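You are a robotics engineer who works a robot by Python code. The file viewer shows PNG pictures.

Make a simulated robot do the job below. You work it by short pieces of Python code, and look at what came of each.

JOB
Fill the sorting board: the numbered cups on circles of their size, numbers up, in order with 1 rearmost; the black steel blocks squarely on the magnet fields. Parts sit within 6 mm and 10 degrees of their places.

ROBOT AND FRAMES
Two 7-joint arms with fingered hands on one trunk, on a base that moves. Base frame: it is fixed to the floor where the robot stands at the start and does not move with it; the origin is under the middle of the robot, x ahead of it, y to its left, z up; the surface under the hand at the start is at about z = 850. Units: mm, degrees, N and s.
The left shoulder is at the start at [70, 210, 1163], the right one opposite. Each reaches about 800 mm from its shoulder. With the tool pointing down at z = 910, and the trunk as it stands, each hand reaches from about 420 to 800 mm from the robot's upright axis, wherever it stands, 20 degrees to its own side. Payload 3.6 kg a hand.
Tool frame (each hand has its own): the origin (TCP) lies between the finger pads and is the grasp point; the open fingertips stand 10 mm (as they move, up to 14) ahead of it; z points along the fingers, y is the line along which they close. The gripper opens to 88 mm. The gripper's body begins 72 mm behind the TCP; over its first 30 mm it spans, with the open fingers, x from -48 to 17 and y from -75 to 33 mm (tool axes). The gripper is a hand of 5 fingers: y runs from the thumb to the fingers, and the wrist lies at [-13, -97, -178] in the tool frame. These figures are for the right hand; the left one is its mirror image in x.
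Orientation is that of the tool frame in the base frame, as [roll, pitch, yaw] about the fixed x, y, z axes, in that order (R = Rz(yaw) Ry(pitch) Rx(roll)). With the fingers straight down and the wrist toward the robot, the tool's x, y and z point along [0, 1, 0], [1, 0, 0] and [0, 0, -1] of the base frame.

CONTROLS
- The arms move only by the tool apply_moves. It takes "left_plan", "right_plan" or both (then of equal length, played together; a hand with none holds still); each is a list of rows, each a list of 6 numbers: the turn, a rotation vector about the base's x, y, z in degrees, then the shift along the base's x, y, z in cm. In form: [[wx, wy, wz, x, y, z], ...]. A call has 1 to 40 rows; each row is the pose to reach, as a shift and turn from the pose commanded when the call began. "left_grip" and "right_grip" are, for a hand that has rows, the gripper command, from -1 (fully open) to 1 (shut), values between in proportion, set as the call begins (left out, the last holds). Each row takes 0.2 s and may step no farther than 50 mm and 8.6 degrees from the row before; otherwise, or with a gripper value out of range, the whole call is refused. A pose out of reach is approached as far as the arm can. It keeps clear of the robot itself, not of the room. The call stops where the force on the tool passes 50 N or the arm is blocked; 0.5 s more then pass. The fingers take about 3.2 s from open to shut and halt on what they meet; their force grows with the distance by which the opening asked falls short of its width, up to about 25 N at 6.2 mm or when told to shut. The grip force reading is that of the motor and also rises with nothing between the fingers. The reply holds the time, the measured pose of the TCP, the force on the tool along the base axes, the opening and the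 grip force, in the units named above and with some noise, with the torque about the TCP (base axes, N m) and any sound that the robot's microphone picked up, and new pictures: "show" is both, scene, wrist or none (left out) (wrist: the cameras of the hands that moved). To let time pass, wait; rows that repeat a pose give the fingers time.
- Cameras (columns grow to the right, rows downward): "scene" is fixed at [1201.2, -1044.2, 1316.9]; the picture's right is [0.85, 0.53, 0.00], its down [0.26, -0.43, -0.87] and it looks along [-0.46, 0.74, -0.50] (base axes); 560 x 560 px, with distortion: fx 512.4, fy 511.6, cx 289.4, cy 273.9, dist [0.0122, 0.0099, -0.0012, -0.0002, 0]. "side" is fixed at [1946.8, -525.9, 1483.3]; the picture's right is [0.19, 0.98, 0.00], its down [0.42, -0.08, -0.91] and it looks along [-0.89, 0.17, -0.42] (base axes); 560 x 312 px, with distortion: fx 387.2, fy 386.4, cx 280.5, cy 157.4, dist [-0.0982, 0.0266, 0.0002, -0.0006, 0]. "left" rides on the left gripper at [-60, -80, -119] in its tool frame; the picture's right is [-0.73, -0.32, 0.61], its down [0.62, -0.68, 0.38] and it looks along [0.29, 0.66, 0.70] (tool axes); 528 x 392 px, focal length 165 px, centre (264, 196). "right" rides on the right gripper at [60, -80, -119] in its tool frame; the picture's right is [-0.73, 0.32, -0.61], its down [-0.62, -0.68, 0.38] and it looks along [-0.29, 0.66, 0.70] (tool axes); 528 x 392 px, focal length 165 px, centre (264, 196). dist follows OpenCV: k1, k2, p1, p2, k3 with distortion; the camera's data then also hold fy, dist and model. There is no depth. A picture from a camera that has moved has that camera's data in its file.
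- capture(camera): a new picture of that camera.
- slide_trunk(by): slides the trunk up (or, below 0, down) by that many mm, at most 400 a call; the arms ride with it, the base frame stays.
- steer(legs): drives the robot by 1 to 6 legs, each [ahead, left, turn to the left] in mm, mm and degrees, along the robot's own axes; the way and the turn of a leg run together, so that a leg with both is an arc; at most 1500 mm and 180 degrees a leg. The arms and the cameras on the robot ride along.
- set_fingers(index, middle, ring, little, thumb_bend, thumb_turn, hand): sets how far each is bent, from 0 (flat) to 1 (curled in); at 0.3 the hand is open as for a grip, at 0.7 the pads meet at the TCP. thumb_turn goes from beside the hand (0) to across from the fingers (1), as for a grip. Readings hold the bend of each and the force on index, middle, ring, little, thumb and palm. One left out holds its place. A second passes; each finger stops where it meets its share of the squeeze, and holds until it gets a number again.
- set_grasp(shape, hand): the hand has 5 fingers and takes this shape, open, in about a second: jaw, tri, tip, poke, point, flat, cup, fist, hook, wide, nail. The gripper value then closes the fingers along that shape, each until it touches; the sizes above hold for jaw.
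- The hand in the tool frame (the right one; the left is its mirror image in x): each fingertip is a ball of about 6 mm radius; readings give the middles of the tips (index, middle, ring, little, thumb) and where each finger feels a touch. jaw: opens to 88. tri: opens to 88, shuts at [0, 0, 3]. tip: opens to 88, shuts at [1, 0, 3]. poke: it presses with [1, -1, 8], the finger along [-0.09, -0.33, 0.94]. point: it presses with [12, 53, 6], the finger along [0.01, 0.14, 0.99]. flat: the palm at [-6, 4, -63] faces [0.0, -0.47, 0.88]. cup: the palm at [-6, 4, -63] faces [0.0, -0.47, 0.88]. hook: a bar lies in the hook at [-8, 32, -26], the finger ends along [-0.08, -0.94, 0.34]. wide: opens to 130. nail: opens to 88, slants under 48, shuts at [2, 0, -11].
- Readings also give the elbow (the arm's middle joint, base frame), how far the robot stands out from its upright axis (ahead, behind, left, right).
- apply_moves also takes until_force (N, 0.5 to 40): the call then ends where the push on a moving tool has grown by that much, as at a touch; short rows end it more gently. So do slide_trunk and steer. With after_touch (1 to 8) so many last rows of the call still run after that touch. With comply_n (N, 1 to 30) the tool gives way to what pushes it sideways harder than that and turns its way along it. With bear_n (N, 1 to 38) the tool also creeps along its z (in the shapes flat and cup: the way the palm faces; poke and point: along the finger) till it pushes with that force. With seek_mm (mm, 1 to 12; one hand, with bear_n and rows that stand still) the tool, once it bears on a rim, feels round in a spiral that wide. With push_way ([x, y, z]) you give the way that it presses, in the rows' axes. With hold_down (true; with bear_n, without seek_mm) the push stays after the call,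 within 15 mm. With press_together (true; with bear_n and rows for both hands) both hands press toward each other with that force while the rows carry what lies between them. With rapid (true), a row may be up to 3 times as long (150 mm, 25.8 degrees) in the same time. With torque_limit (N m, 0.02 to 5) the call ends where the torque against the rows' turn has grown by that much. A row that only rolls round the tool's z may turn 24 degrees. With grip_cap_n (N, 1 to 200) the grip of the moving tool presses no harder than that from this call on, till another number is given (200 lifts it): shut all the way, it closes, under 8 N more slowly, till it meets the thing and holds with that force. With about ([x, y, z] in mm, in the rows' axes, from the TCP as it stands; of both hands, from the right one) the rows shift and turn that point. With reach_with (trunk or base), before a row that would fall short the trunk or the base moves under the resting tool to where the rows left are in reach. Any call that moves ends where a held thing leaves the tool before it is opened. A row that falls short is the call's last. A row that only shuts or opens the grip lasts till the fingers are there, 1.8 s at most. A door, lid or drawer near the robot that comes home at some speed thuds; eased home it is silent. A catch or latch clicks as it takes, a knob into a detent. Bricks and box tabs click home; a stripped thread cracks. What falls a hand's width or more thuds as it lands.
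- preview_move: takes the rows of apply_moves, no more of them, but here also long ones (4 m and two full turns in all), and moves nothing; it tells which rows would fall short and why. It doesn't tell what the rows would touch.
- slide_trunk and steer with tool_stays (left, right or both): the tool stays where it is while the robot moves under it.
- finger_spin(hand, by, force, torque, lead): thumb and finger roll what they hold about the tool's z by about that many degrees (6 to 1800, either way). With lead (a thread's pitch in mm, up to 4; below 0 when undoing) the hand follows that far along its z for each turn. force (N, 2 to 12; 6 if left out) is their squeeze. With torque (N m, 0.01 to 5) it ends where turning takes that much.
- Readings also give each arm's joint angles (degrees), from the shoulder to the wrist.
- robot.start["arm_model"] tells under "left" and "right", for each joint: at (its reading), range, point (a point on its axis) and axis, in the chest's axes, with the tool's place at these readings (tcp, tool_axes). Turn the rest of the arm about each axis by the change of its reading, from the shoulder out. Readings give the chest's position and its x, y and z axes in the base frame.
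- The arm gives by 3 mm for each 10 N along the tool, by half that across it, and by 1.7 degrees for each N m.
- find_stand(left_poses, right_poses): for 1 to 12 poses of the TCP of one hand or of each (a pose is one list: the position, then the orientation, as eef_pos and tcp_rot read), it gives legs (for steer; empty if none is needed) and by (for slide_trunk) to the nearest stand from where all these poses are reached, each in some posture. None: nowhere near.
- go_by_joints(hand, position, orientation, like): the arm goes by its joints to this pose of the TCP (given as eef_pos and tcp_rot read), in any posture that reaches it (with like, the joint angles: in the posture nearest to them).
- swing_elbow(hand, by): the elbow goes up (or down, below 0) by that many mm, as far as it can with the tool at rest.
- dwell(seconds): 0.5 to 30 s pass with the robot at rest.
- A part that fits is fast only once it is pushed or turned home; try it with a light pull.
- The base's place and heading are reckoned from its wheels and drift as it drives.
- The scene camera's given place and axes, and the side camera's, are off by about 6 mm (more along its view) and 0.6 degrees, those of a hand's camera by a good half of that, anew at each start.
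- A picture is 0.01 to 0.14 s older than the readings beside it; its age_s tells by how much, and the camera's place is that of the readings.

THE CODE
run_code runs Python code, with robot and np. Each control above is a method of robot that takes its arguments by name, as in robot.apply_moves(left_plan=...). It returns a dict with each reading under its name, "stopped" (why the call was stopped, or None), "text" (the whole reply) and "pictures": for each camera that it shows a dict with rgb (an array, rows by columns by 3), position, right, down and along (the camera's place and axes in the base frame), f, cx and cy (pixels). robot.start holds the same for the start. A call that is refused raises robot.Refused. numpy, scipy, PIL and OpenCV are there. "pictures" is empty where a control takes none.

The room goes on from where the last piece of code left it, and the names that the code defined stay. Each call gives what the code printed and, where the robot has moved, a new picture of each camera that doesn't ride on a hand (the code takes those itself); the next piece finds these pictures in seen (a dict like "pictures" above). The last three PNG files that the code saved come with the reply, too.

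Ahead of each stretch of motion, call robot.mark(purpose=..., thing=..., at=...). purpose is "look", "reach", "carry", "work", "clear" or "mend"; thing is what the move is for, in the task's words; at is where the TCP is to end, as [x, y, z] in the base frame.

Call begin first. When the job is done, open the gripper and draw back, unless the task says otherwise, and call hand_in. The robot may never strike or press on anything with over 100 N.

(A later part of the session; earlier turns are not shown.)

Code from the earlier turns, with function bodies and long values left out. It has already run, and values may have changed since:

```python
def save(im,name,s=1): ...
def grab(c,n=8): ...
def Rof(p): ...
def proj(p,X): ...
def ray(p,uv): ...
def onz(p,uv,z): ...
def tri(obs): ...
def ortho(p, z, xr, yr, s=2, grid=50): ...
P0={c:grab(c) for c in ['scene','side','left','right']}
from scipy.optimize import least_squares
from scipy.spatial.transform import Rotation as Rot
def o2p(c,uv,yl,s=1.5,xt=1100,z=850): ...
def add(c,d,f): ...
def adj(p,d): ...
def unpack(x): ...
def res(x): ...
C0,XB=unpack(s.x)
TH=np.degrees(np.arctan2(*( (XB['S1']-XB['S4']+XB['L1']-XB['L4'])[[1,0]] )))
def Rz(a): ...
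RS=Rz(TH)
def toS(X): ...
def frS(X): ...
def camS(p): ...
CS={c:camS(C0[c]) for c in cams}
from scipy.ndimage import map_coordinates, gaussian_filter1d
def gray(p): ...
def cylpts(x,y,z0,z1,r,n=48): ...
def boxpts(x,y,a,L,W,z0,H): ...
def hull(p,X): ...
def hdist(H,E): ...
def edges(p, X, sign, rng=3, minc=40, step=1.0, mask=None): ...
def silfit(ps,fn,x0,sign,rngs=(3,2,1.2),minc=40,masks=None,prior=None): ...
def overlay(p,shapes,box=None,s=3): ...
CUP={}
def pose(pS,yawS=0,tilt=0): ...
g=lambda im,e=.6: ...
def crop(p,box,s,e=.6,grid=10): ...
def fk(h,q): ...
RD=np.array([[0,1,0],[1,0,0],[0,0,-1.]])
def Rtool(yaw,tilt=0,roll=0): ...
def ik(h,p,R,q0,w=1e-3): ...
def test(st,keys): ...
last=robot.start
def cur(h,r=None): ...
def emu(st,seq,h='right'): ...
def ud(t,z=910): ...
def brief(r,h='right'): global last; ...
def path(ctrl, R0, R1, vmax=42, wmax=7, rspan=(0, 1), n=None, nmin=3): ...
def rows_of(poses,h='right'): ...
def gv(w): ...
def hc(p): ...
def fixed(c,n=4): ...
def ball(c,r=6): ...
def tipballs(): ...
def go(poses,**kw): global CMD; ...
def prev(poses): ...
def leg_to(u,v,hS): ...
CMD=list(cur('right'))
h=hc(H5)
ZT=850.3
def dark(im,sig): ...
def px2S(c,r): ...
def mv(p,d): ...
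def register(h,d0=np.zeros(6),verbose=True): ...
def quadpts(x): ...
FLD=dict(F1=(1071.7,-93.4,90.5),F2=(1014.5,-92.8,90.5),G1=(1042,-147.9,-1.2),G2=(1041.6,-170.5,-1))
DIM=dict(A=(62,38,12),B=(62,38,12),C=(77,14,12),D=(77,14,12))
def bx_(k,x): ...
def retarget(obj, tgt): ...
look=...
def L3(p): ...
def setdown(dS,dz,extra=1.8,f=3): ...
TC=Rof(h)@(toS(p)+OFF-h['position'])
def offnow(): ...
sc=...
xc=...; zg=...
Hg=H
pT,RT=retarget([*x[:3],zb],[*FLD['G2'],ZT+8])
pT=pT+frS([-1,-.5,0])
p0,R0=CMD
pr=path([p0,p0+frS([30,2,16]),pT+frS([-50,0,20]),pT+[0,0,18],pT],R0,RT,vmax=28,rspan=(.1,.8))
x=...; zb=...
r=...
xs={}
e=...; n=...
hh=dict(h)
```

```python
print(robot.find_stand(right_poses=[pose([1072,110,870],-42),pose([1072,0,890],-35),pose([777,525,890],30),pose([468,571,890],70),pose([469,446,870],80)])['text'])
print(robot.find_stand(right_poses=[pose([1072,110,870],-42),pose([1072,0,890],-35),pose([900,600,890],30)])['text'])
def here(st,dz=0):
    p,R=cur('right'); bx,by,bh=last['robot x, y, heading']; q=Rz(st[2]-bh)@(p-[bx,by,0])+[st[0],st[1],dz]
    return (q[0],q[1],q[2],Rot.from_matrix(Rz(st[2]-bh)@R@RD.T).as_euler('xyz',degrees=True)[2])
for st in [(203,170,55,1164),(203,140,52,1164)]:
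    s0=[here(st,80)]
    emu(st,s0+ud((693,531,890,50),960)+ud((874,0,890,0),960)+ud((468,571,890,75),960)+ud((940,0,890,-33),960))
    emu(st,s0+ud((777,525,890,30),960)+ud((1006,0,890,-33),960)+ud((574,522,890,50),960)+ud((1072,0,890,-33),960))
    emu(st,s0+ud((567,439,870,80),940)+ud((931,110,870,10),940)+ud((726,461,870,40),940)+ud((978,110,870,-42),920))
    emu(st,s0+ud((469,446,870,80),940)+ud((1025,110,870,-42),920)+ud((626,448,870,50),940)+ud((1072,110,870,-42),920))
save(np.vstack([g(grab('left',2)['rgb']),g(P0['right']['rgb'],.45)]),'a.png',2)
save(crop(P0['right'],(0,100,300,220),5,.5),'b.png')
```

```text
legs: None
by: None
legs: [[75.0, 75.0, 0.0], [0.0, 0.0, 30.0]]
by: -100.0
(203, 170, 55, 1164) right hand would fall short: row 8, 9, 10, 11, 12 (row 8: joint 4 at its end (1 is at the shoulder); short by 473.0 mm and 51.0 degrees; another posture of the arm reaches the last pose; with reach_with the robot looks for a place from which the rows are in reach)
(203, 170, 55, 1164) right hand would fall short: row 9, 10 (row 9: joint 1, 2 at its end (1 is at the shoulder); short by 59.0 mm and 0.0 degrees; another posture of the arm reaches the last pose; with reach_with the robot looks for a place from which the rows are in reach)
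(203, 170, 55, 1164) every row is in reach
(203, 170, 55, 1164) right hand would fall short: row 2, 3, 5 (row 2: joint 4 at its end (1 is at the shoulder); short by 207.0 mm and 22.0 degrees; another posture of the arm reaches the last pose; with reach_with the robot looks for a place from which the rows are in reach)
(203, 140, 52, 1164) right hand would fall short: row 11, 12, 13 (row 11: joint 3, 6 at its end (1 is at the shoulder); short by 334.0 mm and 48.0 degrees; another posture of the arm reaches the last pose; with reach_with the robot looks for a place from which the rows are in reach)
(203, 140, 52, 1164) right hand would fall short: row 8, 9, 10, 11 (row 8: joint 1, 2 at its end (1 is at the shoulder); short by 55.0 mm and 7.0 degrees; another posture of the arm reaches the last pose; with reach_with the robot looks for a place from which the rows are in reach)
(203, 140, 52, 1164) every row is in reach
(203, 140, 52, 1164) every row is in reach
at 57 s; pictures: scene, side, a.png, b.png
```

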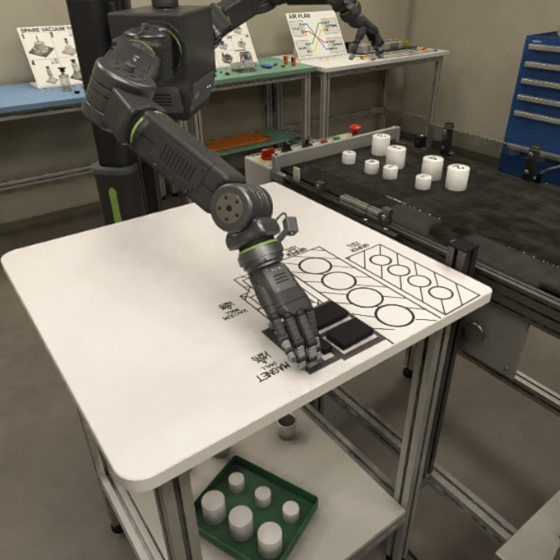

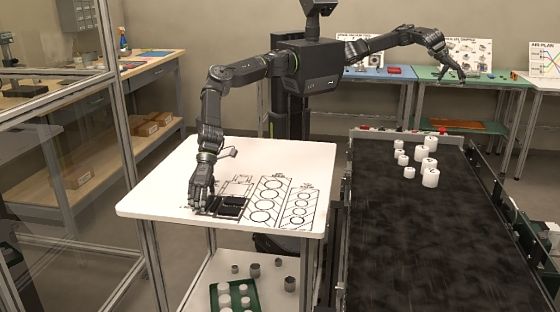

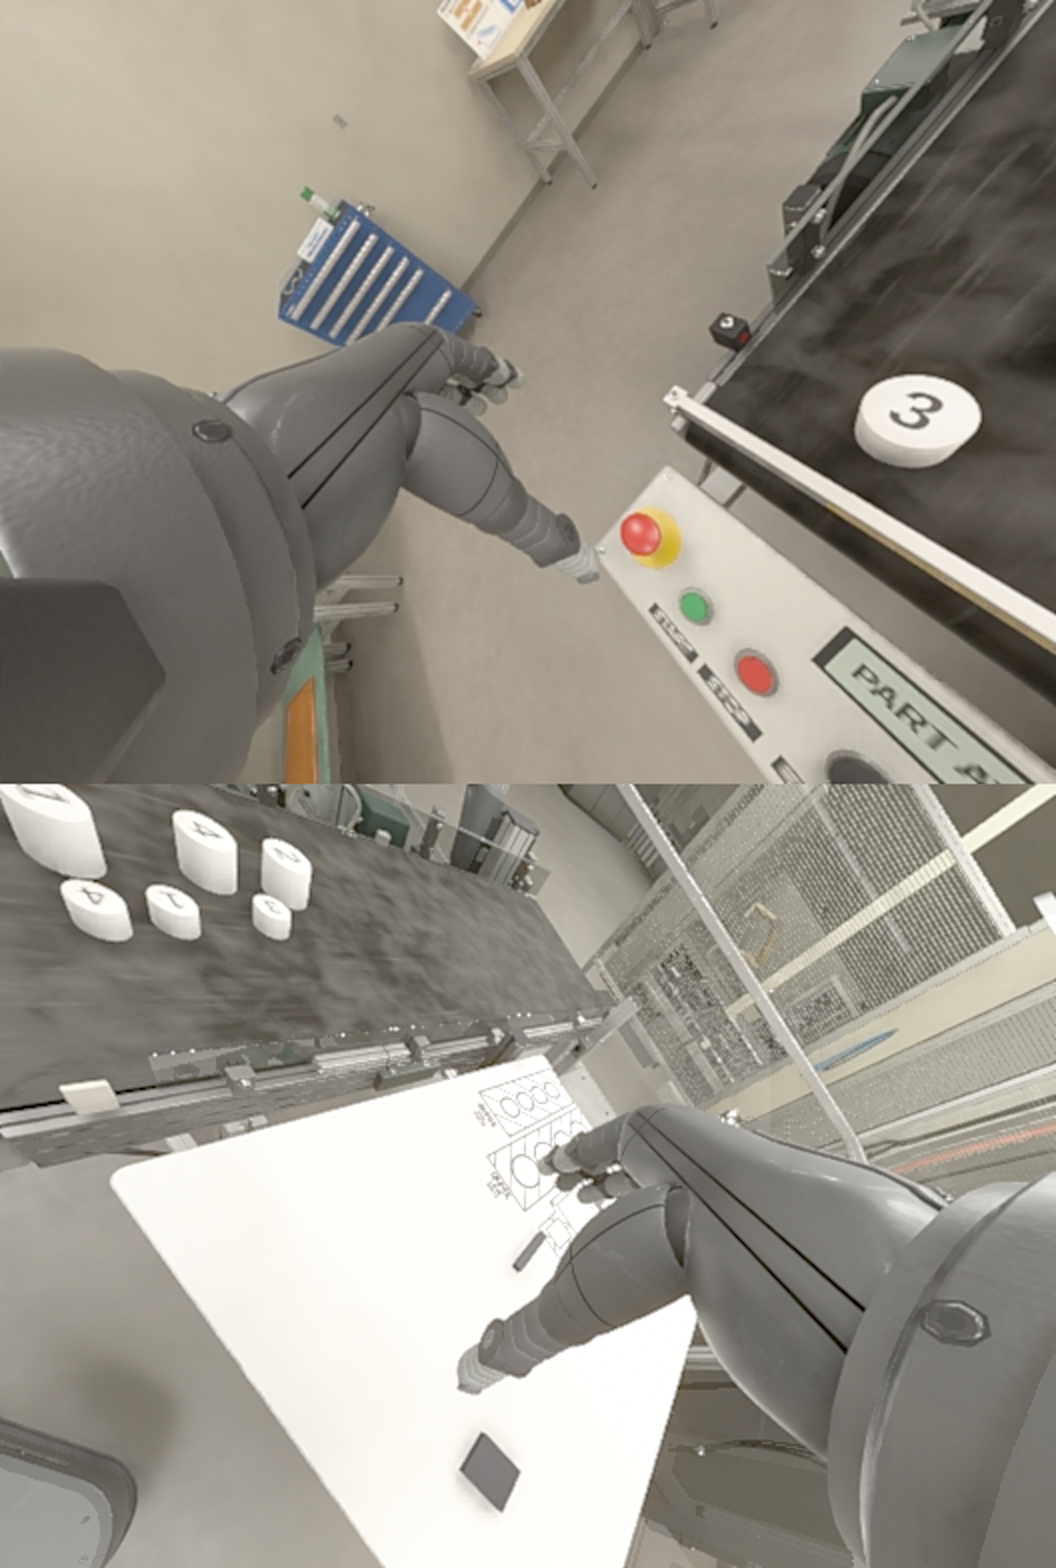

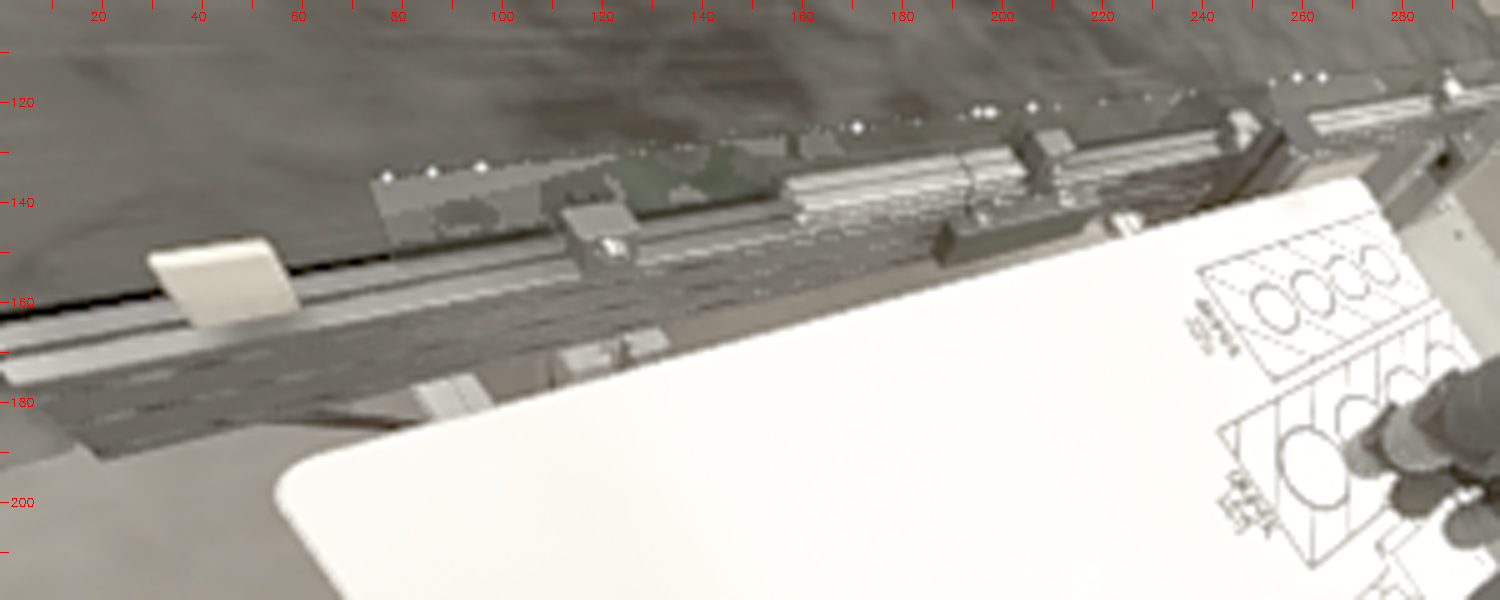

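```python
def line_vz(obs):
    A=[];b=[]
    for p,uv in obs:
        d=ray(p,uv)[0]; n=np.array([d[2],-d[1]]); n/=np.linalg.norm(n); A.append(n); b.append(n@p['position'][1:])
    return np.linalg.lstsq(np.array(A),np.array(b),rcond=None)[0]
print('guard top v,z',line_vz([(CS['right'],(96,133)),(CS['right'],(196,122)),(CS['scene'],(240+930/6-.4,110+538/6-.4))]))
def arc_ctrl(a,b,sh,zt,bul=1.0):
    a=np.array(a,float); b=np.array(b,float); sh=np.array(sh,float)
    ra,rb=np.linalg.norm(a[:2]-sh),np.linalg.norm(b[:2]-sh); ta,tb=np.arctan2(*(a[:2]-sh)[::-1]),np.arctan2(*(b[:2]-sh)[::-1])
    out=[a,np.r_[a[:2],max(a[2],zt[0])]]
    for f,z in ((.25,zt[1]),(.5,zt[2]),(.75,zt[3])):
        q=sh+(ra+(rb-ra)*f)*np.array([np.cos(ta+(tb-ta)*f),np.sin(ta+(tb-ta)*f)]); l=a[:2]+(b[:2]-a[:2])*f
        out.append(np.r_[l+(q-l)*bul,z])
    return out+[np.r_[b[:2],max(b[2],zt[4])],b]
def shoulder(st): return np.array(st[:2])+(Rz(st[2])@[73,-210,0])[:2]
def seg(a,b,st,z):
    c=arc_ctrl(a[:3],b[:3],shoulder(st),[z]*5); ys=[a[3]+(b[3]-a[3])*f for f in (0,0,.25,.5,.75,1,1)]
    return [tuple(p)+(y,) for p,y in zip(c,ys)][1:]
JOBS=dict(b4=((693,531,891,75),(874,-1,891,15)),b3=((468,571,891,75),(940,-1,891,-32)),b2=((777,525,891,35),(1006,-1,891,-32)),b1=((574,522,891,55),(1072,0,891,-32)),
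          s4=((567,439,868,100),(931,111,868,20)),s3=((726,461,868,40),(978,110,868,-42)),s2=((469,446,868,75),(1025,110,868,-42)),s1=((626,448,868,50),(1072,110,868,-42)))
ks=list(JOBS)
for st in [(203,110,52,1164),(203,135,52,1164)]:
    for i in range(0,7):
        s0=here(st,80); seq=[s0]
        for k in ks[i:i+2]:
            a,b=JOBS[k]; z=965 if k[0]=='b' else 935
            seq+=seg(seq[-1],a,st,z)+seg(a,b,st,z)
        print(ks[i:i+2],end=' '); emu(st,seq)
```

```text
guard top v,z [253.96 900.64]
['b4', 'b3'] (203, 110, 52, 1164) right hand would fall short: row 24, 25 (row 24: joint 3, 6 at its end (1 is at the shoulder); short by 109.0 mm and 15.0 degrees; another posture of the arm reaches the last pose; with reach_with the robot looks for a place from which the rows are in reach)
['b3', 'b2'] (203, 110, 52, 1164) right hand would fall short: row 12, 13, 15, 18, 19, 20, 21 (row 12: joint 3, 6 at its end (1 is at the shoulder); short by 110.0 mm and 15.0 degrees; another posture of the arm reaches the last pose; with reach_with the robot looks for a place from which the rows are in reach)
['b2', 'b1'] (203, 110, 52, 1164) every row is in reach
['b1', 's4'] (203, 110, 52, 1164) every row is in reach
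['s4', 's3'] (203, 110, 52, 1164) every row is in reach
['s3', 's2'] (203, 110, 52, 1164) every row is in reach
['s2', 's1'] (203, 110, 52, 1164) every row is in reach
['b4', 'b3'] (203, 135, 52, 1164) every row is in reach
['b3', 'b2'] (203, 135, 52, 1164) every row is in reach
['b2', 'b1'] (203, 135, 52, 1164) every row is in reach
['b1', 's4'] (203, 135, 52, 1164) every row is in reach
['s4', 's3'] (203, 135, 52, 1164) every row is in reach
['s3', 's2'] (203, 135, 52, 1164) every row is in reach
['s2', 's1'] (203, 135, 52, 1164) every row is in reach
at 57 s; pictures: scene, side
```

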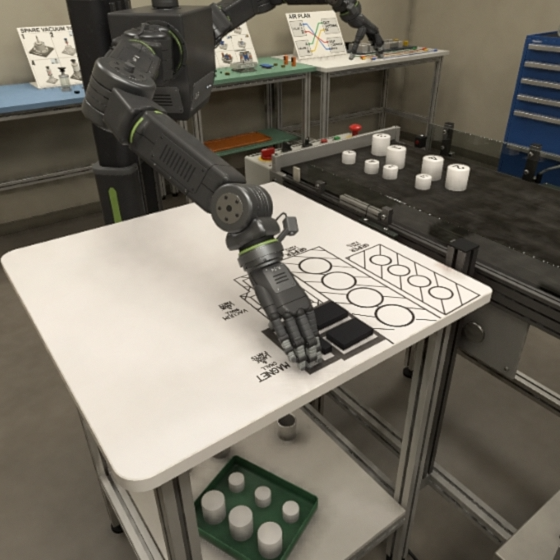

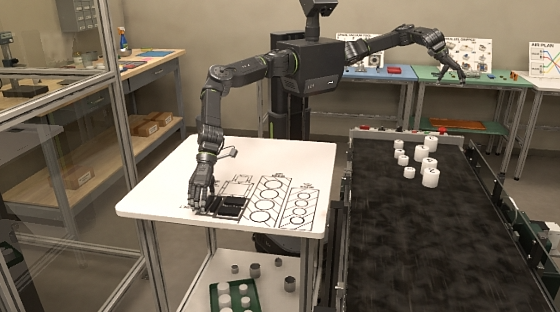

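```python
p0,R0=CMD; p1=p0+frS([-25,30,62])
robot.mark(purpose='clear',thing='black steel block (bar)',at=L3(p1))
r=go(path([p0,p0+[0,0,35],p0+[0,0,52],p1],R0,RS@Rtool(4),vmax=26,rspan=(.4,1)))
robot.mark(purpose='reach',thing='large cup 4',at=L3(frS([693,531,891])))
lg=leg_to(202,135,52.5); print(lg)
r=robot.steer(legs=[lg]); brief(r); b=r['robot x, y, heading']; ST=(*toS([b[0],b[1],0])[:2],b[2]-TH,1164); print(ST,shoulder(ST),toS(r['left_eef_pos']))
CMD=list(cur('right')); look(); print(offnow()); sd_=fixed('side',3)
for k,f in (('A','F2'),('B','F1'),('C','G1'),('D','G2')): print(k,silfit([sc],lambda x:bx_(k,[*x,ZT]),xs.get(k,FLD[f]),-1,rngs=(1.5,1.2)))
for k,x0 in CUP.items():
    x,e,n=silfit([sc,sd_],lambda x:cylpts(*x,*x0[2:]),x0[:2],1); print(k,x-x0[:2],round(e,2),n)
# circle centres from the sharp, registered hand pictures and the scene picture
def ringfit(p,c,r0):
    a=np.linspace(0,2*np.pi,120,endpoint=False); t=np.arange(-5,5.01,.1); P=[]
    for q in a:
        X=np.c_[c[0]+(r0+t)*np.cos(q),c[1]+(r0+t)*np.sin(q),np.full(len(t),ZT)]; uv=proj(p,X)
        v=gaussian_filter1d(map_coordinates(gray(p),[uv[:,1],uv[:,0]],order=1),8); P.append(X[25+np.argmin(v[25:-25]),:2])
    P=np.array(P); return least_squares(lambda x:np.linalg.norm(P-x[:2],axis=1)-x[2],[*c[:2],r0],loss='cauchy',f_scale=.3).x
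CIR={}
for k in ['L1','L2','L3','L4','S1','S2','S3','S4']:
    CIR[k]=ringfit(CS['scene'],toS(XB[k]),30 if k[0]=='L' else 20); print(k,CIR[k])
```

```text
t 58.4 stop None S [1011.44 -145.55  923.2 ] rpy [ 0.1  -0.1   3.73] F [0.4, 0.4, 0.9] w 88.1 gf 0.1 ff [0.0, 0.1, 0.0, 0.1, 0.0, 0.0]
   q [93.5, 91.1, -105.2, 72.5, -106.5, 45.8, -146.0] elb [498.9, -494.9, 1159.5] chest 1164.3 tips [[5.1, 50.0, 2.3], [-9.5, 50.3, 2.7], [-23.3, 49.9, 0.0], [-35.7, 49.0, -16.3], [-0.3, -50.5, 0.8]]
    {"right joints allow a turn about the tool's z of": [80.0, -10.0]}
   err [-1.33  0.5   1.3 ] [ 0.06 -0.13 -0.27]
[92.03705714978139, 80.42737535289751, 5.771286947647717]
t 60.5 stop None S [1024.32   58.69  924.4 ] rpy [ 0.1  -0.1   9.33] F [-0.2, 0.0, -0.3] w 88.1 gf 0.0 ff [0.0, 0.0, 0.0, 0.0, 0.0, 0.0]
   q [93.5, 91.0, -105.2, 72.5, -106.4, 45.8, -146.1] elb [586.6, -345.0, 1159.3] chest 1164.7 tips [[5.1, 50.0, 2.3], [-9.5, 50.3, 2.7], [-23.3, 49.9, 0.0], [-35.7, 49.0, -16.3], [-0.3, -50.5, 0.8]]
(np.float64(210.10469797995617), np.float64(137.0504501515825), np.float64(52.428713052352286), 1164) [421.06  66.86] [ 246.62  780.35 1091.1 ]
reg n 459 d [ 3.04  1.47 -2.58  0.37  0.04  0.34] res 0.16
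[-1.16  1.56  0.09]
A (array([1013.42,  -92.27,   90.92]), np.float64(0.0907364396000628), [88])
B (array([1070.07,  -93.03,   92.33]), np.float64(0.13456255445345722), [105])
C (array([1041.91, -144.74,    1.26]), np.float64(0.22428473363433618), [89])
D (array([1041.41, -170.54,    0.39]), np.float64(0.104002237976204), [96])
b1 [-0.9   0.84] 0.11 [44, 46]
b2 [-0.6   0.88] 0.12 [89, 55]
b3 [-2.19  2.35] 0.15 [23, 44]
b4 [-0.86  1.12] 0.1 [75, 41]
s1 [0.24 1.06] 0.15 [6, 34]
s2 [ 0.43 -0.12] 0.11 [21, 26]
s3 [-0.48  0.7 ] 0.1 [56, 40]
s4 [2.53 0.93] 0.12 [1, 24]
L1 [1071.69    0.05   29.16]
L2 [1006.36   -1.33   29.12]
L3 [940.08  -0.97  29.16]
L4 [873.87  -0.67  29.19]
S1 [1072.55  109.9    19.08]
S2 [1025.07  110.19   19.07]
S3 [977.75 109.51  19.03]
S4 [930.91 110.52  18.99]
at 60 s; pictures: scene, side
```

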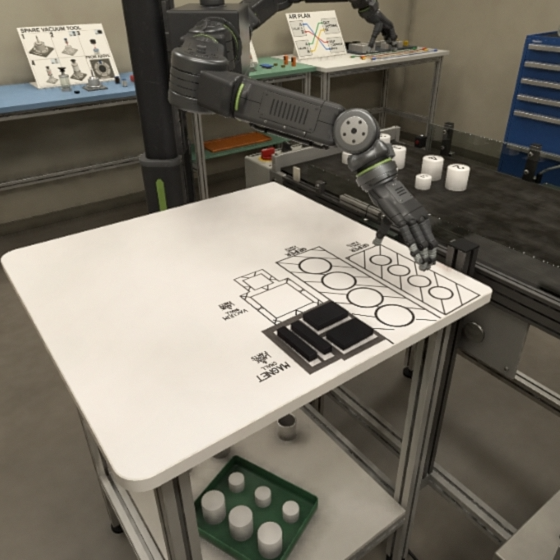

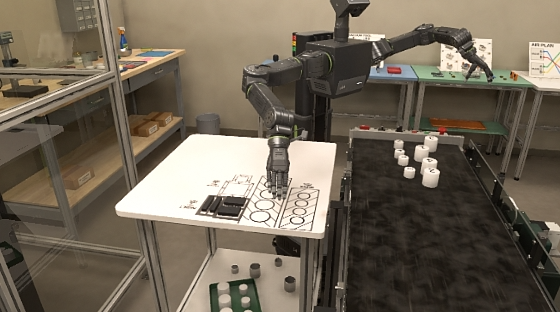

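```python
RCT=Rof(mv(hc(H),np.array([0,0,0,.22,.04,.15])))@RS.T@cur('right')[1]   # camera axes in the tool frame
def lookT():
    global H,ht
    H=grab('right',3); p,R=cur('right'); H['tcp']=(p,R); ht=hc(H); Rc=RCT@(RS.T@R).T
    ht['right'],ht['down'],ht['along']=Rc; ht['position']=toS(p)-Rc.T@TC
CD=dict(b=(25.6,51.),s=(18.6,27.6))
def cup(k,x,zb=ZT-.5): r_,hh_=CD[k[0]]; return cylpts(x[0],x[1],zb,zb+hh_,r_)
def swing(pT,RT,zt,bul=1.0,rspan=(.1,.9),vmax=44,**kw):
    c=[frS(q) for q in arc_ctrl(toS(CMD[0]),toS(pT),shoulder(ST),zt,bul)]
    return path(c,CMD[1],RT,vmax=vmax,wmax=7.5,rspan=rspan)
def showpath(pr): print(np.round([toS(p) for p,R in pr]).astype(int).tolist())
def reachcup(k,yaw,w,zt,bul=1.0,rspan=(.1,.9)):
    global RG,pG,xk
    top=ZT-.5+CD[k[0]][1]; RG=RS@Rtool(yaw); pG=frS([CUP[k][0]+1,CUP[k][1]-1,top-10])+RG@[2,0,0]
    pr=swing(pG+[0,0,32],RG,zt,bul,rspan); showpath(pr)
    if not prev(pr+[(pG,RG)]): return False
    robot.mark(purpose='reach',thing=('large' if k[0]=='b' else 'small')+' cup '+k[1],at=L3(pG))
    go(pr,**({} if w is None else dict(right_grip=gv(w)))); lookT()
    xk,e,n=silfit([ht],lambda x:cup(k,x),CUP[k][:2],1,rngs=(5,3,2,1.2)); print(k,xk,xk-CUP[k][:2],e,n)
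    print('   free',silfit([ht],lambda x:cup(k,x,x[2]),[*xk,ZT-.5],1,rngs=(2,1.2)))
    save(overlay(ht,[cup(k,xk)],(100,80,400,340),3),'a.png'); return True
reachcup('b4',75,72,[935,950,955,955,950],.6)
```

```text
[[1022, 65, 931], [1013, 87, 937], [1000, 122, 942], [984, 161, 946], [966, 200, 949], [946, 237, 951], [925, 274, 953], [902, 310, 954], [877, 344, 955], [851, 377, 955], [823, 409, 955], [793, 440, 954], [763, 469, 953], [731, 497, 951], [705, 520, 943], [693, 530, 930], [692, 531, 923]]
preview 18 every row is in reach
t 65.0 stop None S [691.17 530.86 921.1 ] rpy [-0.2  -0.1  75.03] F [-0.2, 0.3, 0.4] w 72.7 gf 0.1 ff [0.1, 0.0, 0.1, 0.1, 0.1, 0.0]
   q [89.1, 42.3, -100.4, 92.9, -114.0, 47.6, -141.3] elb [719.3, -129.4, 1157.5] chest 1165.9 tips [[4.4, 41.9, 3.3], [-9.1, 41.9, 2.8], [-22.3, 42.0, 0.7], [-34.9, 39.9, -11.6], [-0.2, -42.4, 2.4]]
    {"right joints allow a turn about the tool's z of": [110.0, -10.0]}
   err [-0.63  0.29 -1.7 ] [-0.04 -0.22  0.03]
b4 [697.36 529.82] [ 4.63 -1.24] 0.1893284425940393 [160]
   free (array([697.8 , 530.17, 848.74]), np.float64(0.09773078393061946), [161])
at 65 s; pictures: scene, side, a.png
```

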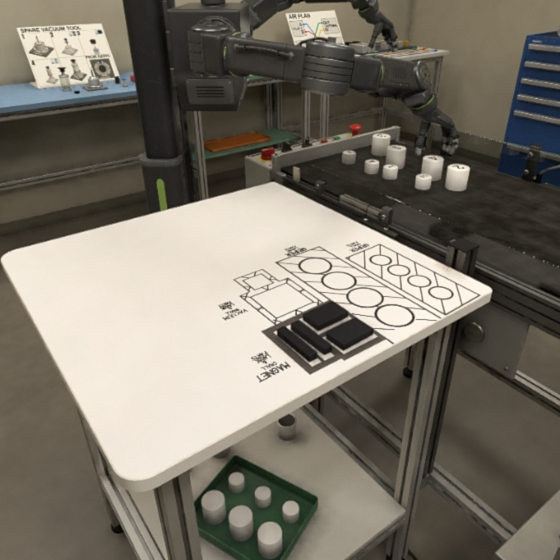

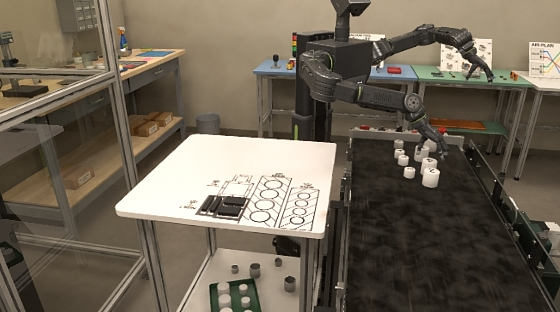

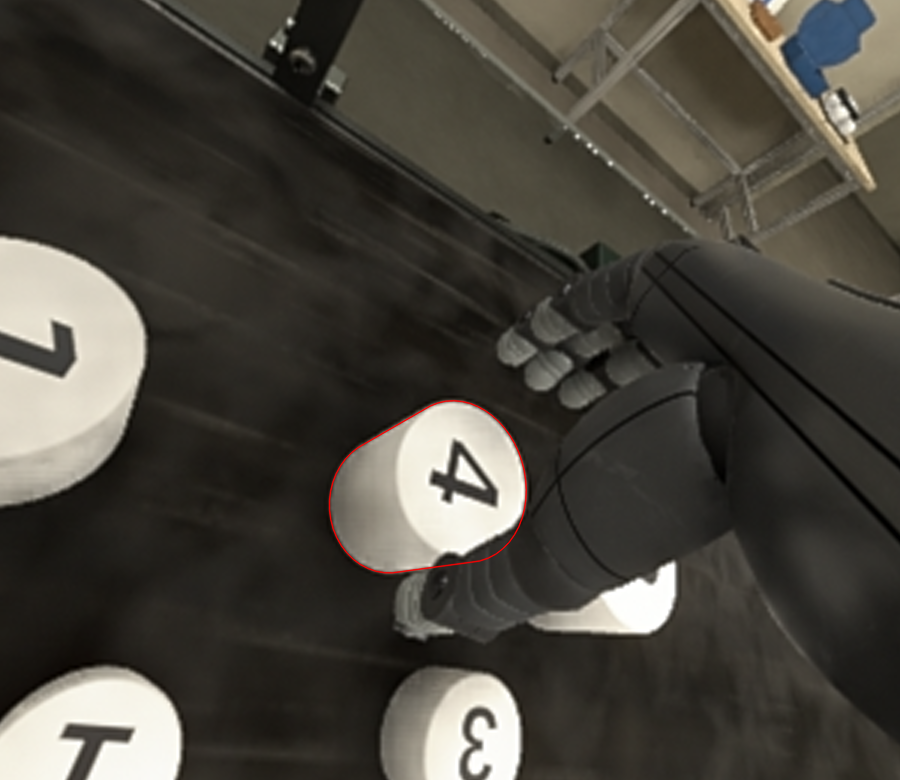

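```python
def intool(x,z=880):
    p,R=cur('right'); return R.T@(frS([x[0],x[1],z])-p)
def gripcup(k):
    global pG,xk,zg,REL
    top=ZT-.5+CD[k[0]][1]; pG=frS([xk[0],xk[1],top-11])+RG@[1.6,0,0]
    go(path([CMD[0],pG+[0,0,20],pG],CMD[1],RG,n=4)); lookT()
    xk,e,n=silfit([ht],lambda x:cup(k,x),xk,1); rel=intool(xk); print('in tool',rel,e,n)
    if abs(rel[0]+1.6)>2.6 or abs(rel[1])>4: print('NOT CLOSED'); return False
    return closecup(k)
def closecup(k):
    global xk,zg,REL
    go([tuple(CMD)],right_grip=gv(2*CD[k[0]][0]-8.5),grip_cap_n=9); zg=cur('right')[0][2]; lookT()
    xk,e,n=silfit([ht],lambda x:cup(k,x),xk,1); REL=intool(xk); print('held',REL,e,n)
    save(overlay(ht,[cup(k,xk)],(170,140,350,320),4),'b.png')
    f=last['right_finger forces']; return f[4]>2 and f[0]>.4 and f[1]>.4
ok=gripcup('b4'); print(ok)
```

```text
t 66.2 stop None S [696.44 531.68 889.  ] rpy [-0.2   0.   75.03] F [0.2, 0.6, -0.3] w 72.7 gf 0.0 ff [0.0, 0.0, 0.0, 0.0, 0.1, 0.0]
   q [87.6, 41.6, -103.4, 90.9, -115.7, 43.5, -140.3] elb [719.3, -121.0, 1146.5] chest 1161.5 tips [[4.4, 41.9, 3.3], [-9.1, 41.9, 2.8], [-22.3, 42.0, 0.7], [-34.9, 39.9, -11.6], [-0.2, -42.4, 2.4]]
    {"right joints allow a turn about the tool's z of": [110.0, -10.0]}
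   err [ 0.62  1.45 -0.8 ] [-0.12 -0.16  0.03]
in tool [-0.94 -0.25  9.  ] 0.09507021480842648 [115]
t 67.8 stop None S [696.49 531.81 888.8 ] rpy [-0.2  -0.1  75.03] F [-0.4, 0.0, -0.2] w 43.1 gf 4.6 ff [4.4, 2.2, 0.0, 0.1, 6.7, 0.0]
   q [87.6, 41.6, -103.4, 90.9, -115.8, 43.5, -140.3] elb [719.3, -121.0, 1146.5] chest 1161.5 tips [[5.1, 26.5, 2.8], [-8.9, 26.6, 2.9], [-22.8, 21.2, 0.1], [-35.6, 23.4, -10.4], [0.0, -30.5, 2.7]]
    {'left_mean force': [-0.08, -0.02, 0.08], 'right_mean force': [-0.12, -0.03, 0.01], 'right_touch': [[4.9, 23.0, 3.2], [-7.9, 22.9, 3.0], None, None, [-0.5, -26.7, 1.3]], "right joints allow a turn about the tool's z of": [110.0, -10.0]}
   err [ 0.68  1.58 -1.  ] [-0.04 -0.22  0.03]
held [-1.03 -1.69  8.8 ] 0.17399991600454168 [144]
True
at 68 s; pictures: scene, side, b.png
```

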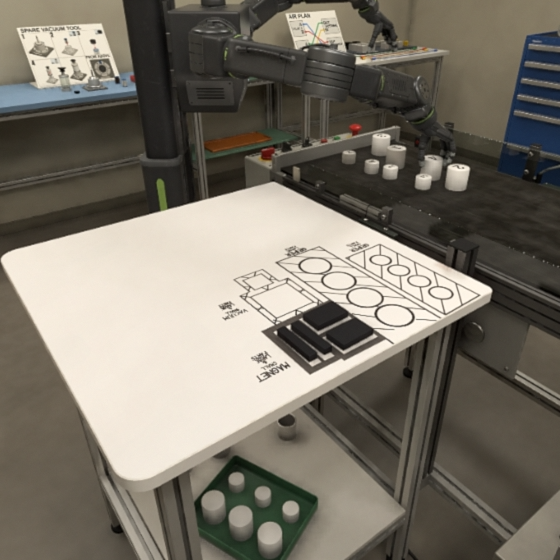

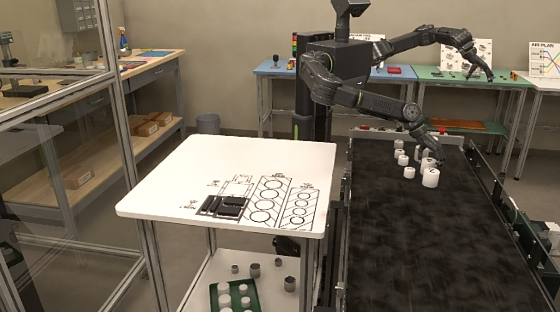

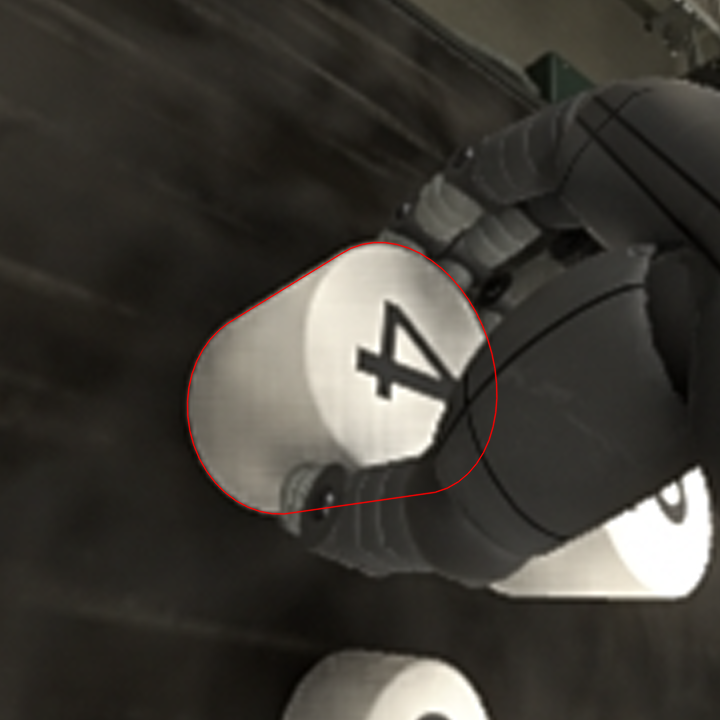

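```python
def carrycup(k,yaw,zt,off,bul=1.0,rspan=(.12,.9)):
    global xm,zb,RT
    c=CIR[('L' if k[0]=='b' else 'S')+k[1]]; RT=RS@Rtool(yaw)
    pT=frS([c[0]-off[0],c[1]-off[1],zg+7])-RT@[REL[0],REL[1],0]
    ct=arc_ctrl(toS(CMD[0]),toS(pT),shoulder(ST),zt,bul)
    ct=[ct[0],(ct[0]+ct[1])/2+[0,0,4]]+ct[1:]
    pr=path([frS(q) for q in ct],CMD[1],RT,vmax=40,wmax=7,rspan=rspan); showpath(pr)
    if not prev(pr): return False
    robot.mark(purpose='carry',thing=('large' if k[0]=='b' else 'small')+' cup '+k[1]+' to its circle',at=L3(pT-[0,0,7]))
    go(pr); checkhover(k); return True
def checkhover(k):
    global xm,zb
    c=CIR[('L' if k[0]=='b' else 'S')+k[1]]
    look(); p,R=cur('right'); o=offnow(); xm=toS(p+R@[REL[0],REL[1],25])+o; zb=ZT+p[2]-zg
    print('off',o,'cup',xm[:2],'err',xm[:2]-c[:2],'gap',zb-ZT)
    save(np.hstack([overlay(h,[cup(k,xm,zb)],(170,140,350,320),4),crop(H,(170,140,350,320),4,1,0)]),'a.png')
    save(overlay(sc,[cup(k,xm,zb)],(270,190,490,350),5),'c.png')
carrycup('b4',15,[968,972,970,962,945],(-2.5,1.2),.7)
```

```text
[[696, 530, 899], [696, 530, 921], [697, 529, 956], [719, 499, 968], [743, 468, 970], [765, 436, 971], [786, 403, 971], [805, 368, 971], [821, 333, 971], [836, 296, 970], [848, 259, 969], [859, 221, 967], [867, 183, 965], [873, 144, 962], [876, 106, 958], [878, 67, 953], [878, 29, 943], [878, 5, 921], [878, 0, 902], [878, 0, 896]]
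preview 20 every row is in reach
t 73.3 stop None S [877.04   0.12 896.5 ] rpy [ 0.1   0.1  15.33] F [0.2, -0.1, 0.4] w 43.5 gf 4.1 ff [2.4, 1.4, 0.1, 0.1, 3.5, 0.0]
   q [96.7, 120.7, -109.6, 109.0, -119.7, 46.3, -142.4] elb [440.3, -400.7, 1135.9] chest 1163.2 tips [[5.2, 26.8, 4.2], [-9.4, 27.8, 3.7], [-22.8, 21.2, 0.1], [-35.6, 21.9, -10.0], [0.3, -31.2, 3.1]]
    {'right_touch': [[5.3, 22.6, 3.7], [-7.1, 23.8, 4.0], None, None, [0.9, -27.0, 2.6]], "right joints allow a turn about the tool's z of": [50.0, -10.0]}
   err [-0.7   0.56  0.7 ] [0.11 0.09 0.33]
reg n 683 d [ 3.36  0.28 -3.27  0.3   0.03  0.29] res 0.15
off [ 0.01  0.67 -0.29] cup [875.64  -0.62] err [1.77 0.05] gap 7.7000000000000455
at 73 s; pictures: scene, side, a.png, c.png
```

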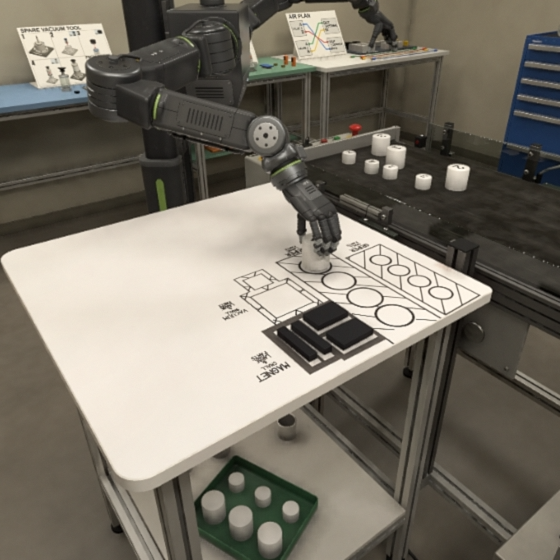

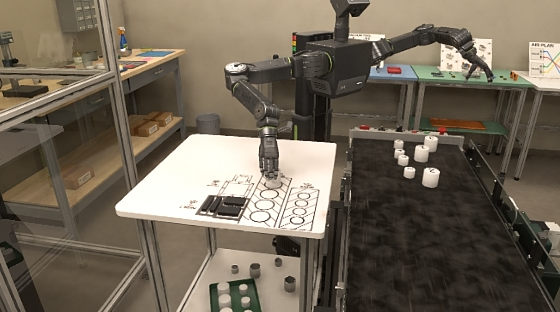

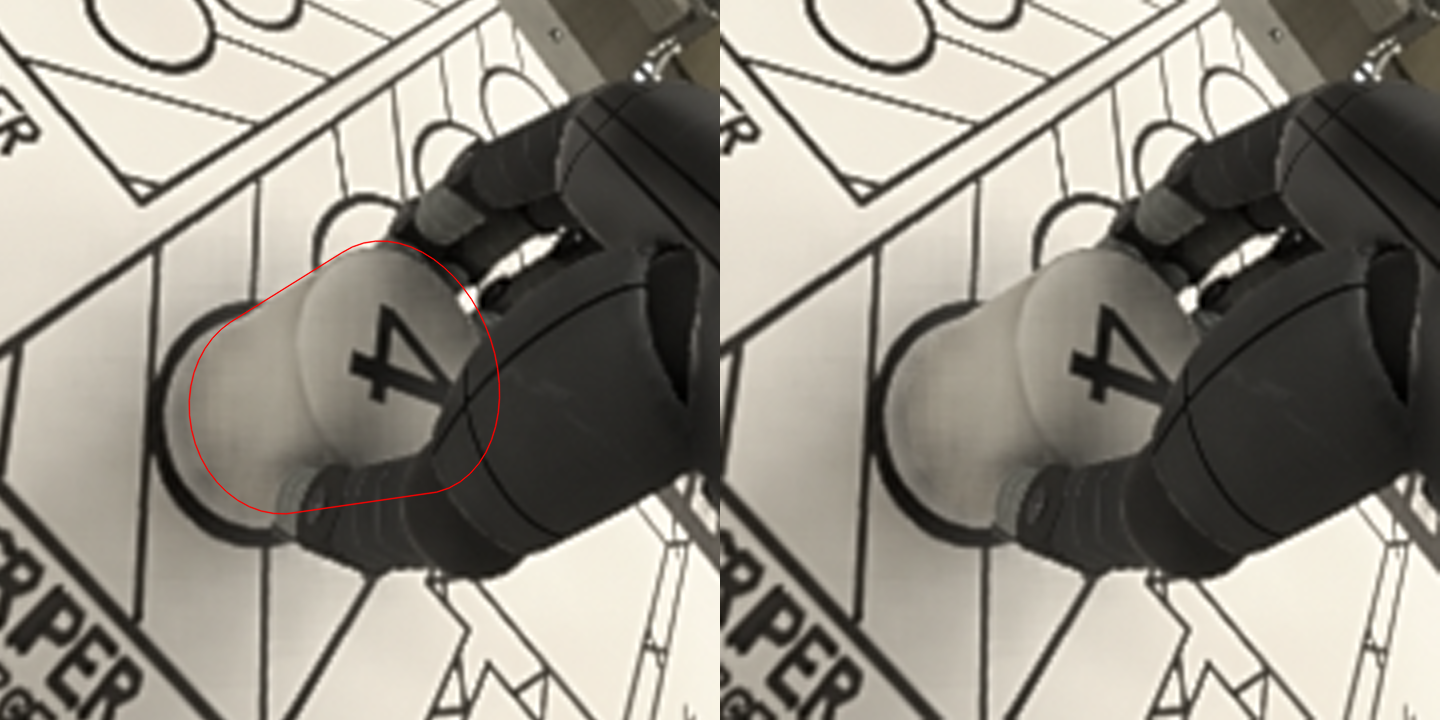

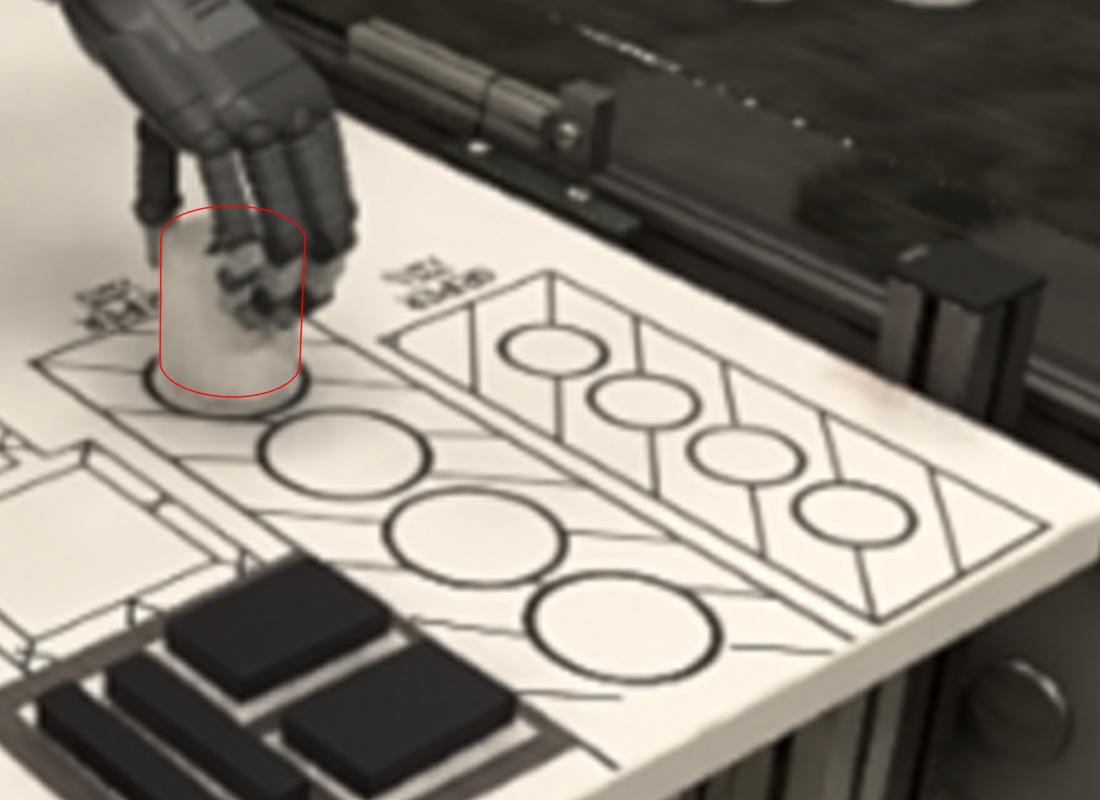

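```python
def placecup(k,w,corr=None):
    c=CIR[('L' if k[0]=='b' else 'S')+k[1]]; p,R=cur('right')
    d=(c[:2]-xm[:2] if corr is None else np.array(corr))+.5*toS(p-CMD[0])[:2]
    r=setdown(d,zb-ZT,0.8,2)
    if not(r['stopped'] or cur('right')[0][2]<zg+1.3) or cur('right')[0][2]>zg+4.5: print('NOT DOWN'); return False
    return release(k,w)
def release(k,w):
    robot.mark(purpose='clear',thing=('large' if k[0]=='b' else 'small')+' cup '+k[1],at=L3(CMD[0]))
    go([tuple(CMD)],right_grip=gv(w)); return max(last['right_finger forces'])<.4
for k in CUP: CUP[k]=CUP[k]+[3.3,0,0,0,0]
if placecup('b4',68,[-1.2,-.5]):
    reachcup('b3',80,None,[945,945,950,955,950],1.0)
    sc=fixed('scene',4); save(overlay(sc,[cup('b4',CIR['L4'],ZT)],(270,200,400,320),7),'c.png')
```

```text
t 74.8 stop stopped in row 4 (right hand): the force on the tool changed by as much as was asked; the commanded pose now lies on the row's line, as far along as the tool got S [876.65   0.29 889.3 ] rpy [ 0.1   0.1  15.33] F [0.3, -1.2, 0.1] w 43.8 gf 3.9 ff [2.7, 1.6, 0.0, 0.1, 4.2, 0.0]
   q [96.5, 120.5, -110.7, 108.9, -120.6, 45.2, -141.5] elb [442.1, -398.0, 1139.8] chest 1163.2 tips [[5.3, 26.0, 2.2], [-8.8, 27.2, 3.4], [-22.8, 21.2, 0.1], [-35.6, 21.9, -10.0], [2.0, -31.2, 3.1]]
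    {'right_touch': [[5.1, 21.7, 2.6], [-6.5, 22.0, 3.4], None, None, [1.5, -26.9, 3.0]], "right joints allow a turn about the tool's z of": [50.0, -10.0], 'stopped in row 4 (right hand)': "the force on the tool changed by as much as was asked; the commanded pose now lies on the row's line, as far along as the tool got"}
   err [0.46 0.95 1.3 ] [0.11 0.09 0.33]
t 76.0 stop None S [876.46   0.21 889.2 ] rpy [ 0.1   0.1  15.33] F [-0.3, 0.4, 0.3] w 69.1 gf 0.0 ff [0.0, 0.1, 0.0, 0.0, 0.0, 0.0]
   q [96.5, 120.5, -110.7, 108.9, -120.6, 45.2, -141.5] elb [442.1, -398.0, 1139.8] chest 1163.2 tips [[4.7, 39.6, 4.2], [-10.0, 40.8, 2.7], [-22.5, 39.2, 0.0], [-35.4, 37.8, -11.1], [0.3, -40.8, 2.7]]
    {'left_mean force': [-0.05, 0.3, 0.16], 'right_mean force': [0.04, -0.07, 0.22], "right joints allow a turn about the tool's z of": [50.0, -10.0]}
   err [-0.19 -0.07 -0.1 ] [0. 0. 0.]
[[877, 1, 899], [877, 11, 921], [877, 43, 939], [877, 85, 945], [876, 127, 945], [871, 169, 945], [862, 211, 946], [849, 251, 947], [833, 290, 948], [814, 327, 949], [791, 363, 950], [765, 396, 951], [736, 427, 952], [705, 455, 953], [672, 481, 954], [636, 503, 954], [598, 522, 953], [559, 538, 952], [520, 552, 949], [487, 564, 942], [472, 570, 930], [470, 571, 923]]
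preview 23 every row is in reach
t 81.6 stop None S [470.17 569.45 921.7 ] rpy [-0.1  -0.3  79.53] F [0.0, 0.2, 0.0] w 69.0 gf 0.1 ff [0.0, 0.1, 0.1, 0.1, 0.1, 0.0]
   q [90.7, 19.3, -101.8, 105.2, -128.5, 62.4, -108.7] elb [705.7, -4.9, 1159.6] chest 1162.6 tips [[4.7, 39.6, 4.2], [-10.0, 40.8, 2.7], [-22.5, 39.2, 0.0], [-35.7, 39.6, -12.2], [0.3, -40.8, 2.7]]
    {"right joints allow a turn about the tool's z of": [90.0, -40.0]}
   err [ 0.18 -1.39 -1.1 ] [ 0.2  -0.24 -0.47]
b3 [471.01 573.45] [0.06 1.96] 0.13472785055418907 [182]
   free (array([471.36, 573.74, 849.11]), np.float64(0.10222997328457836), [180])
at 82 s; pictures: scene, side, a.png, c.png
```

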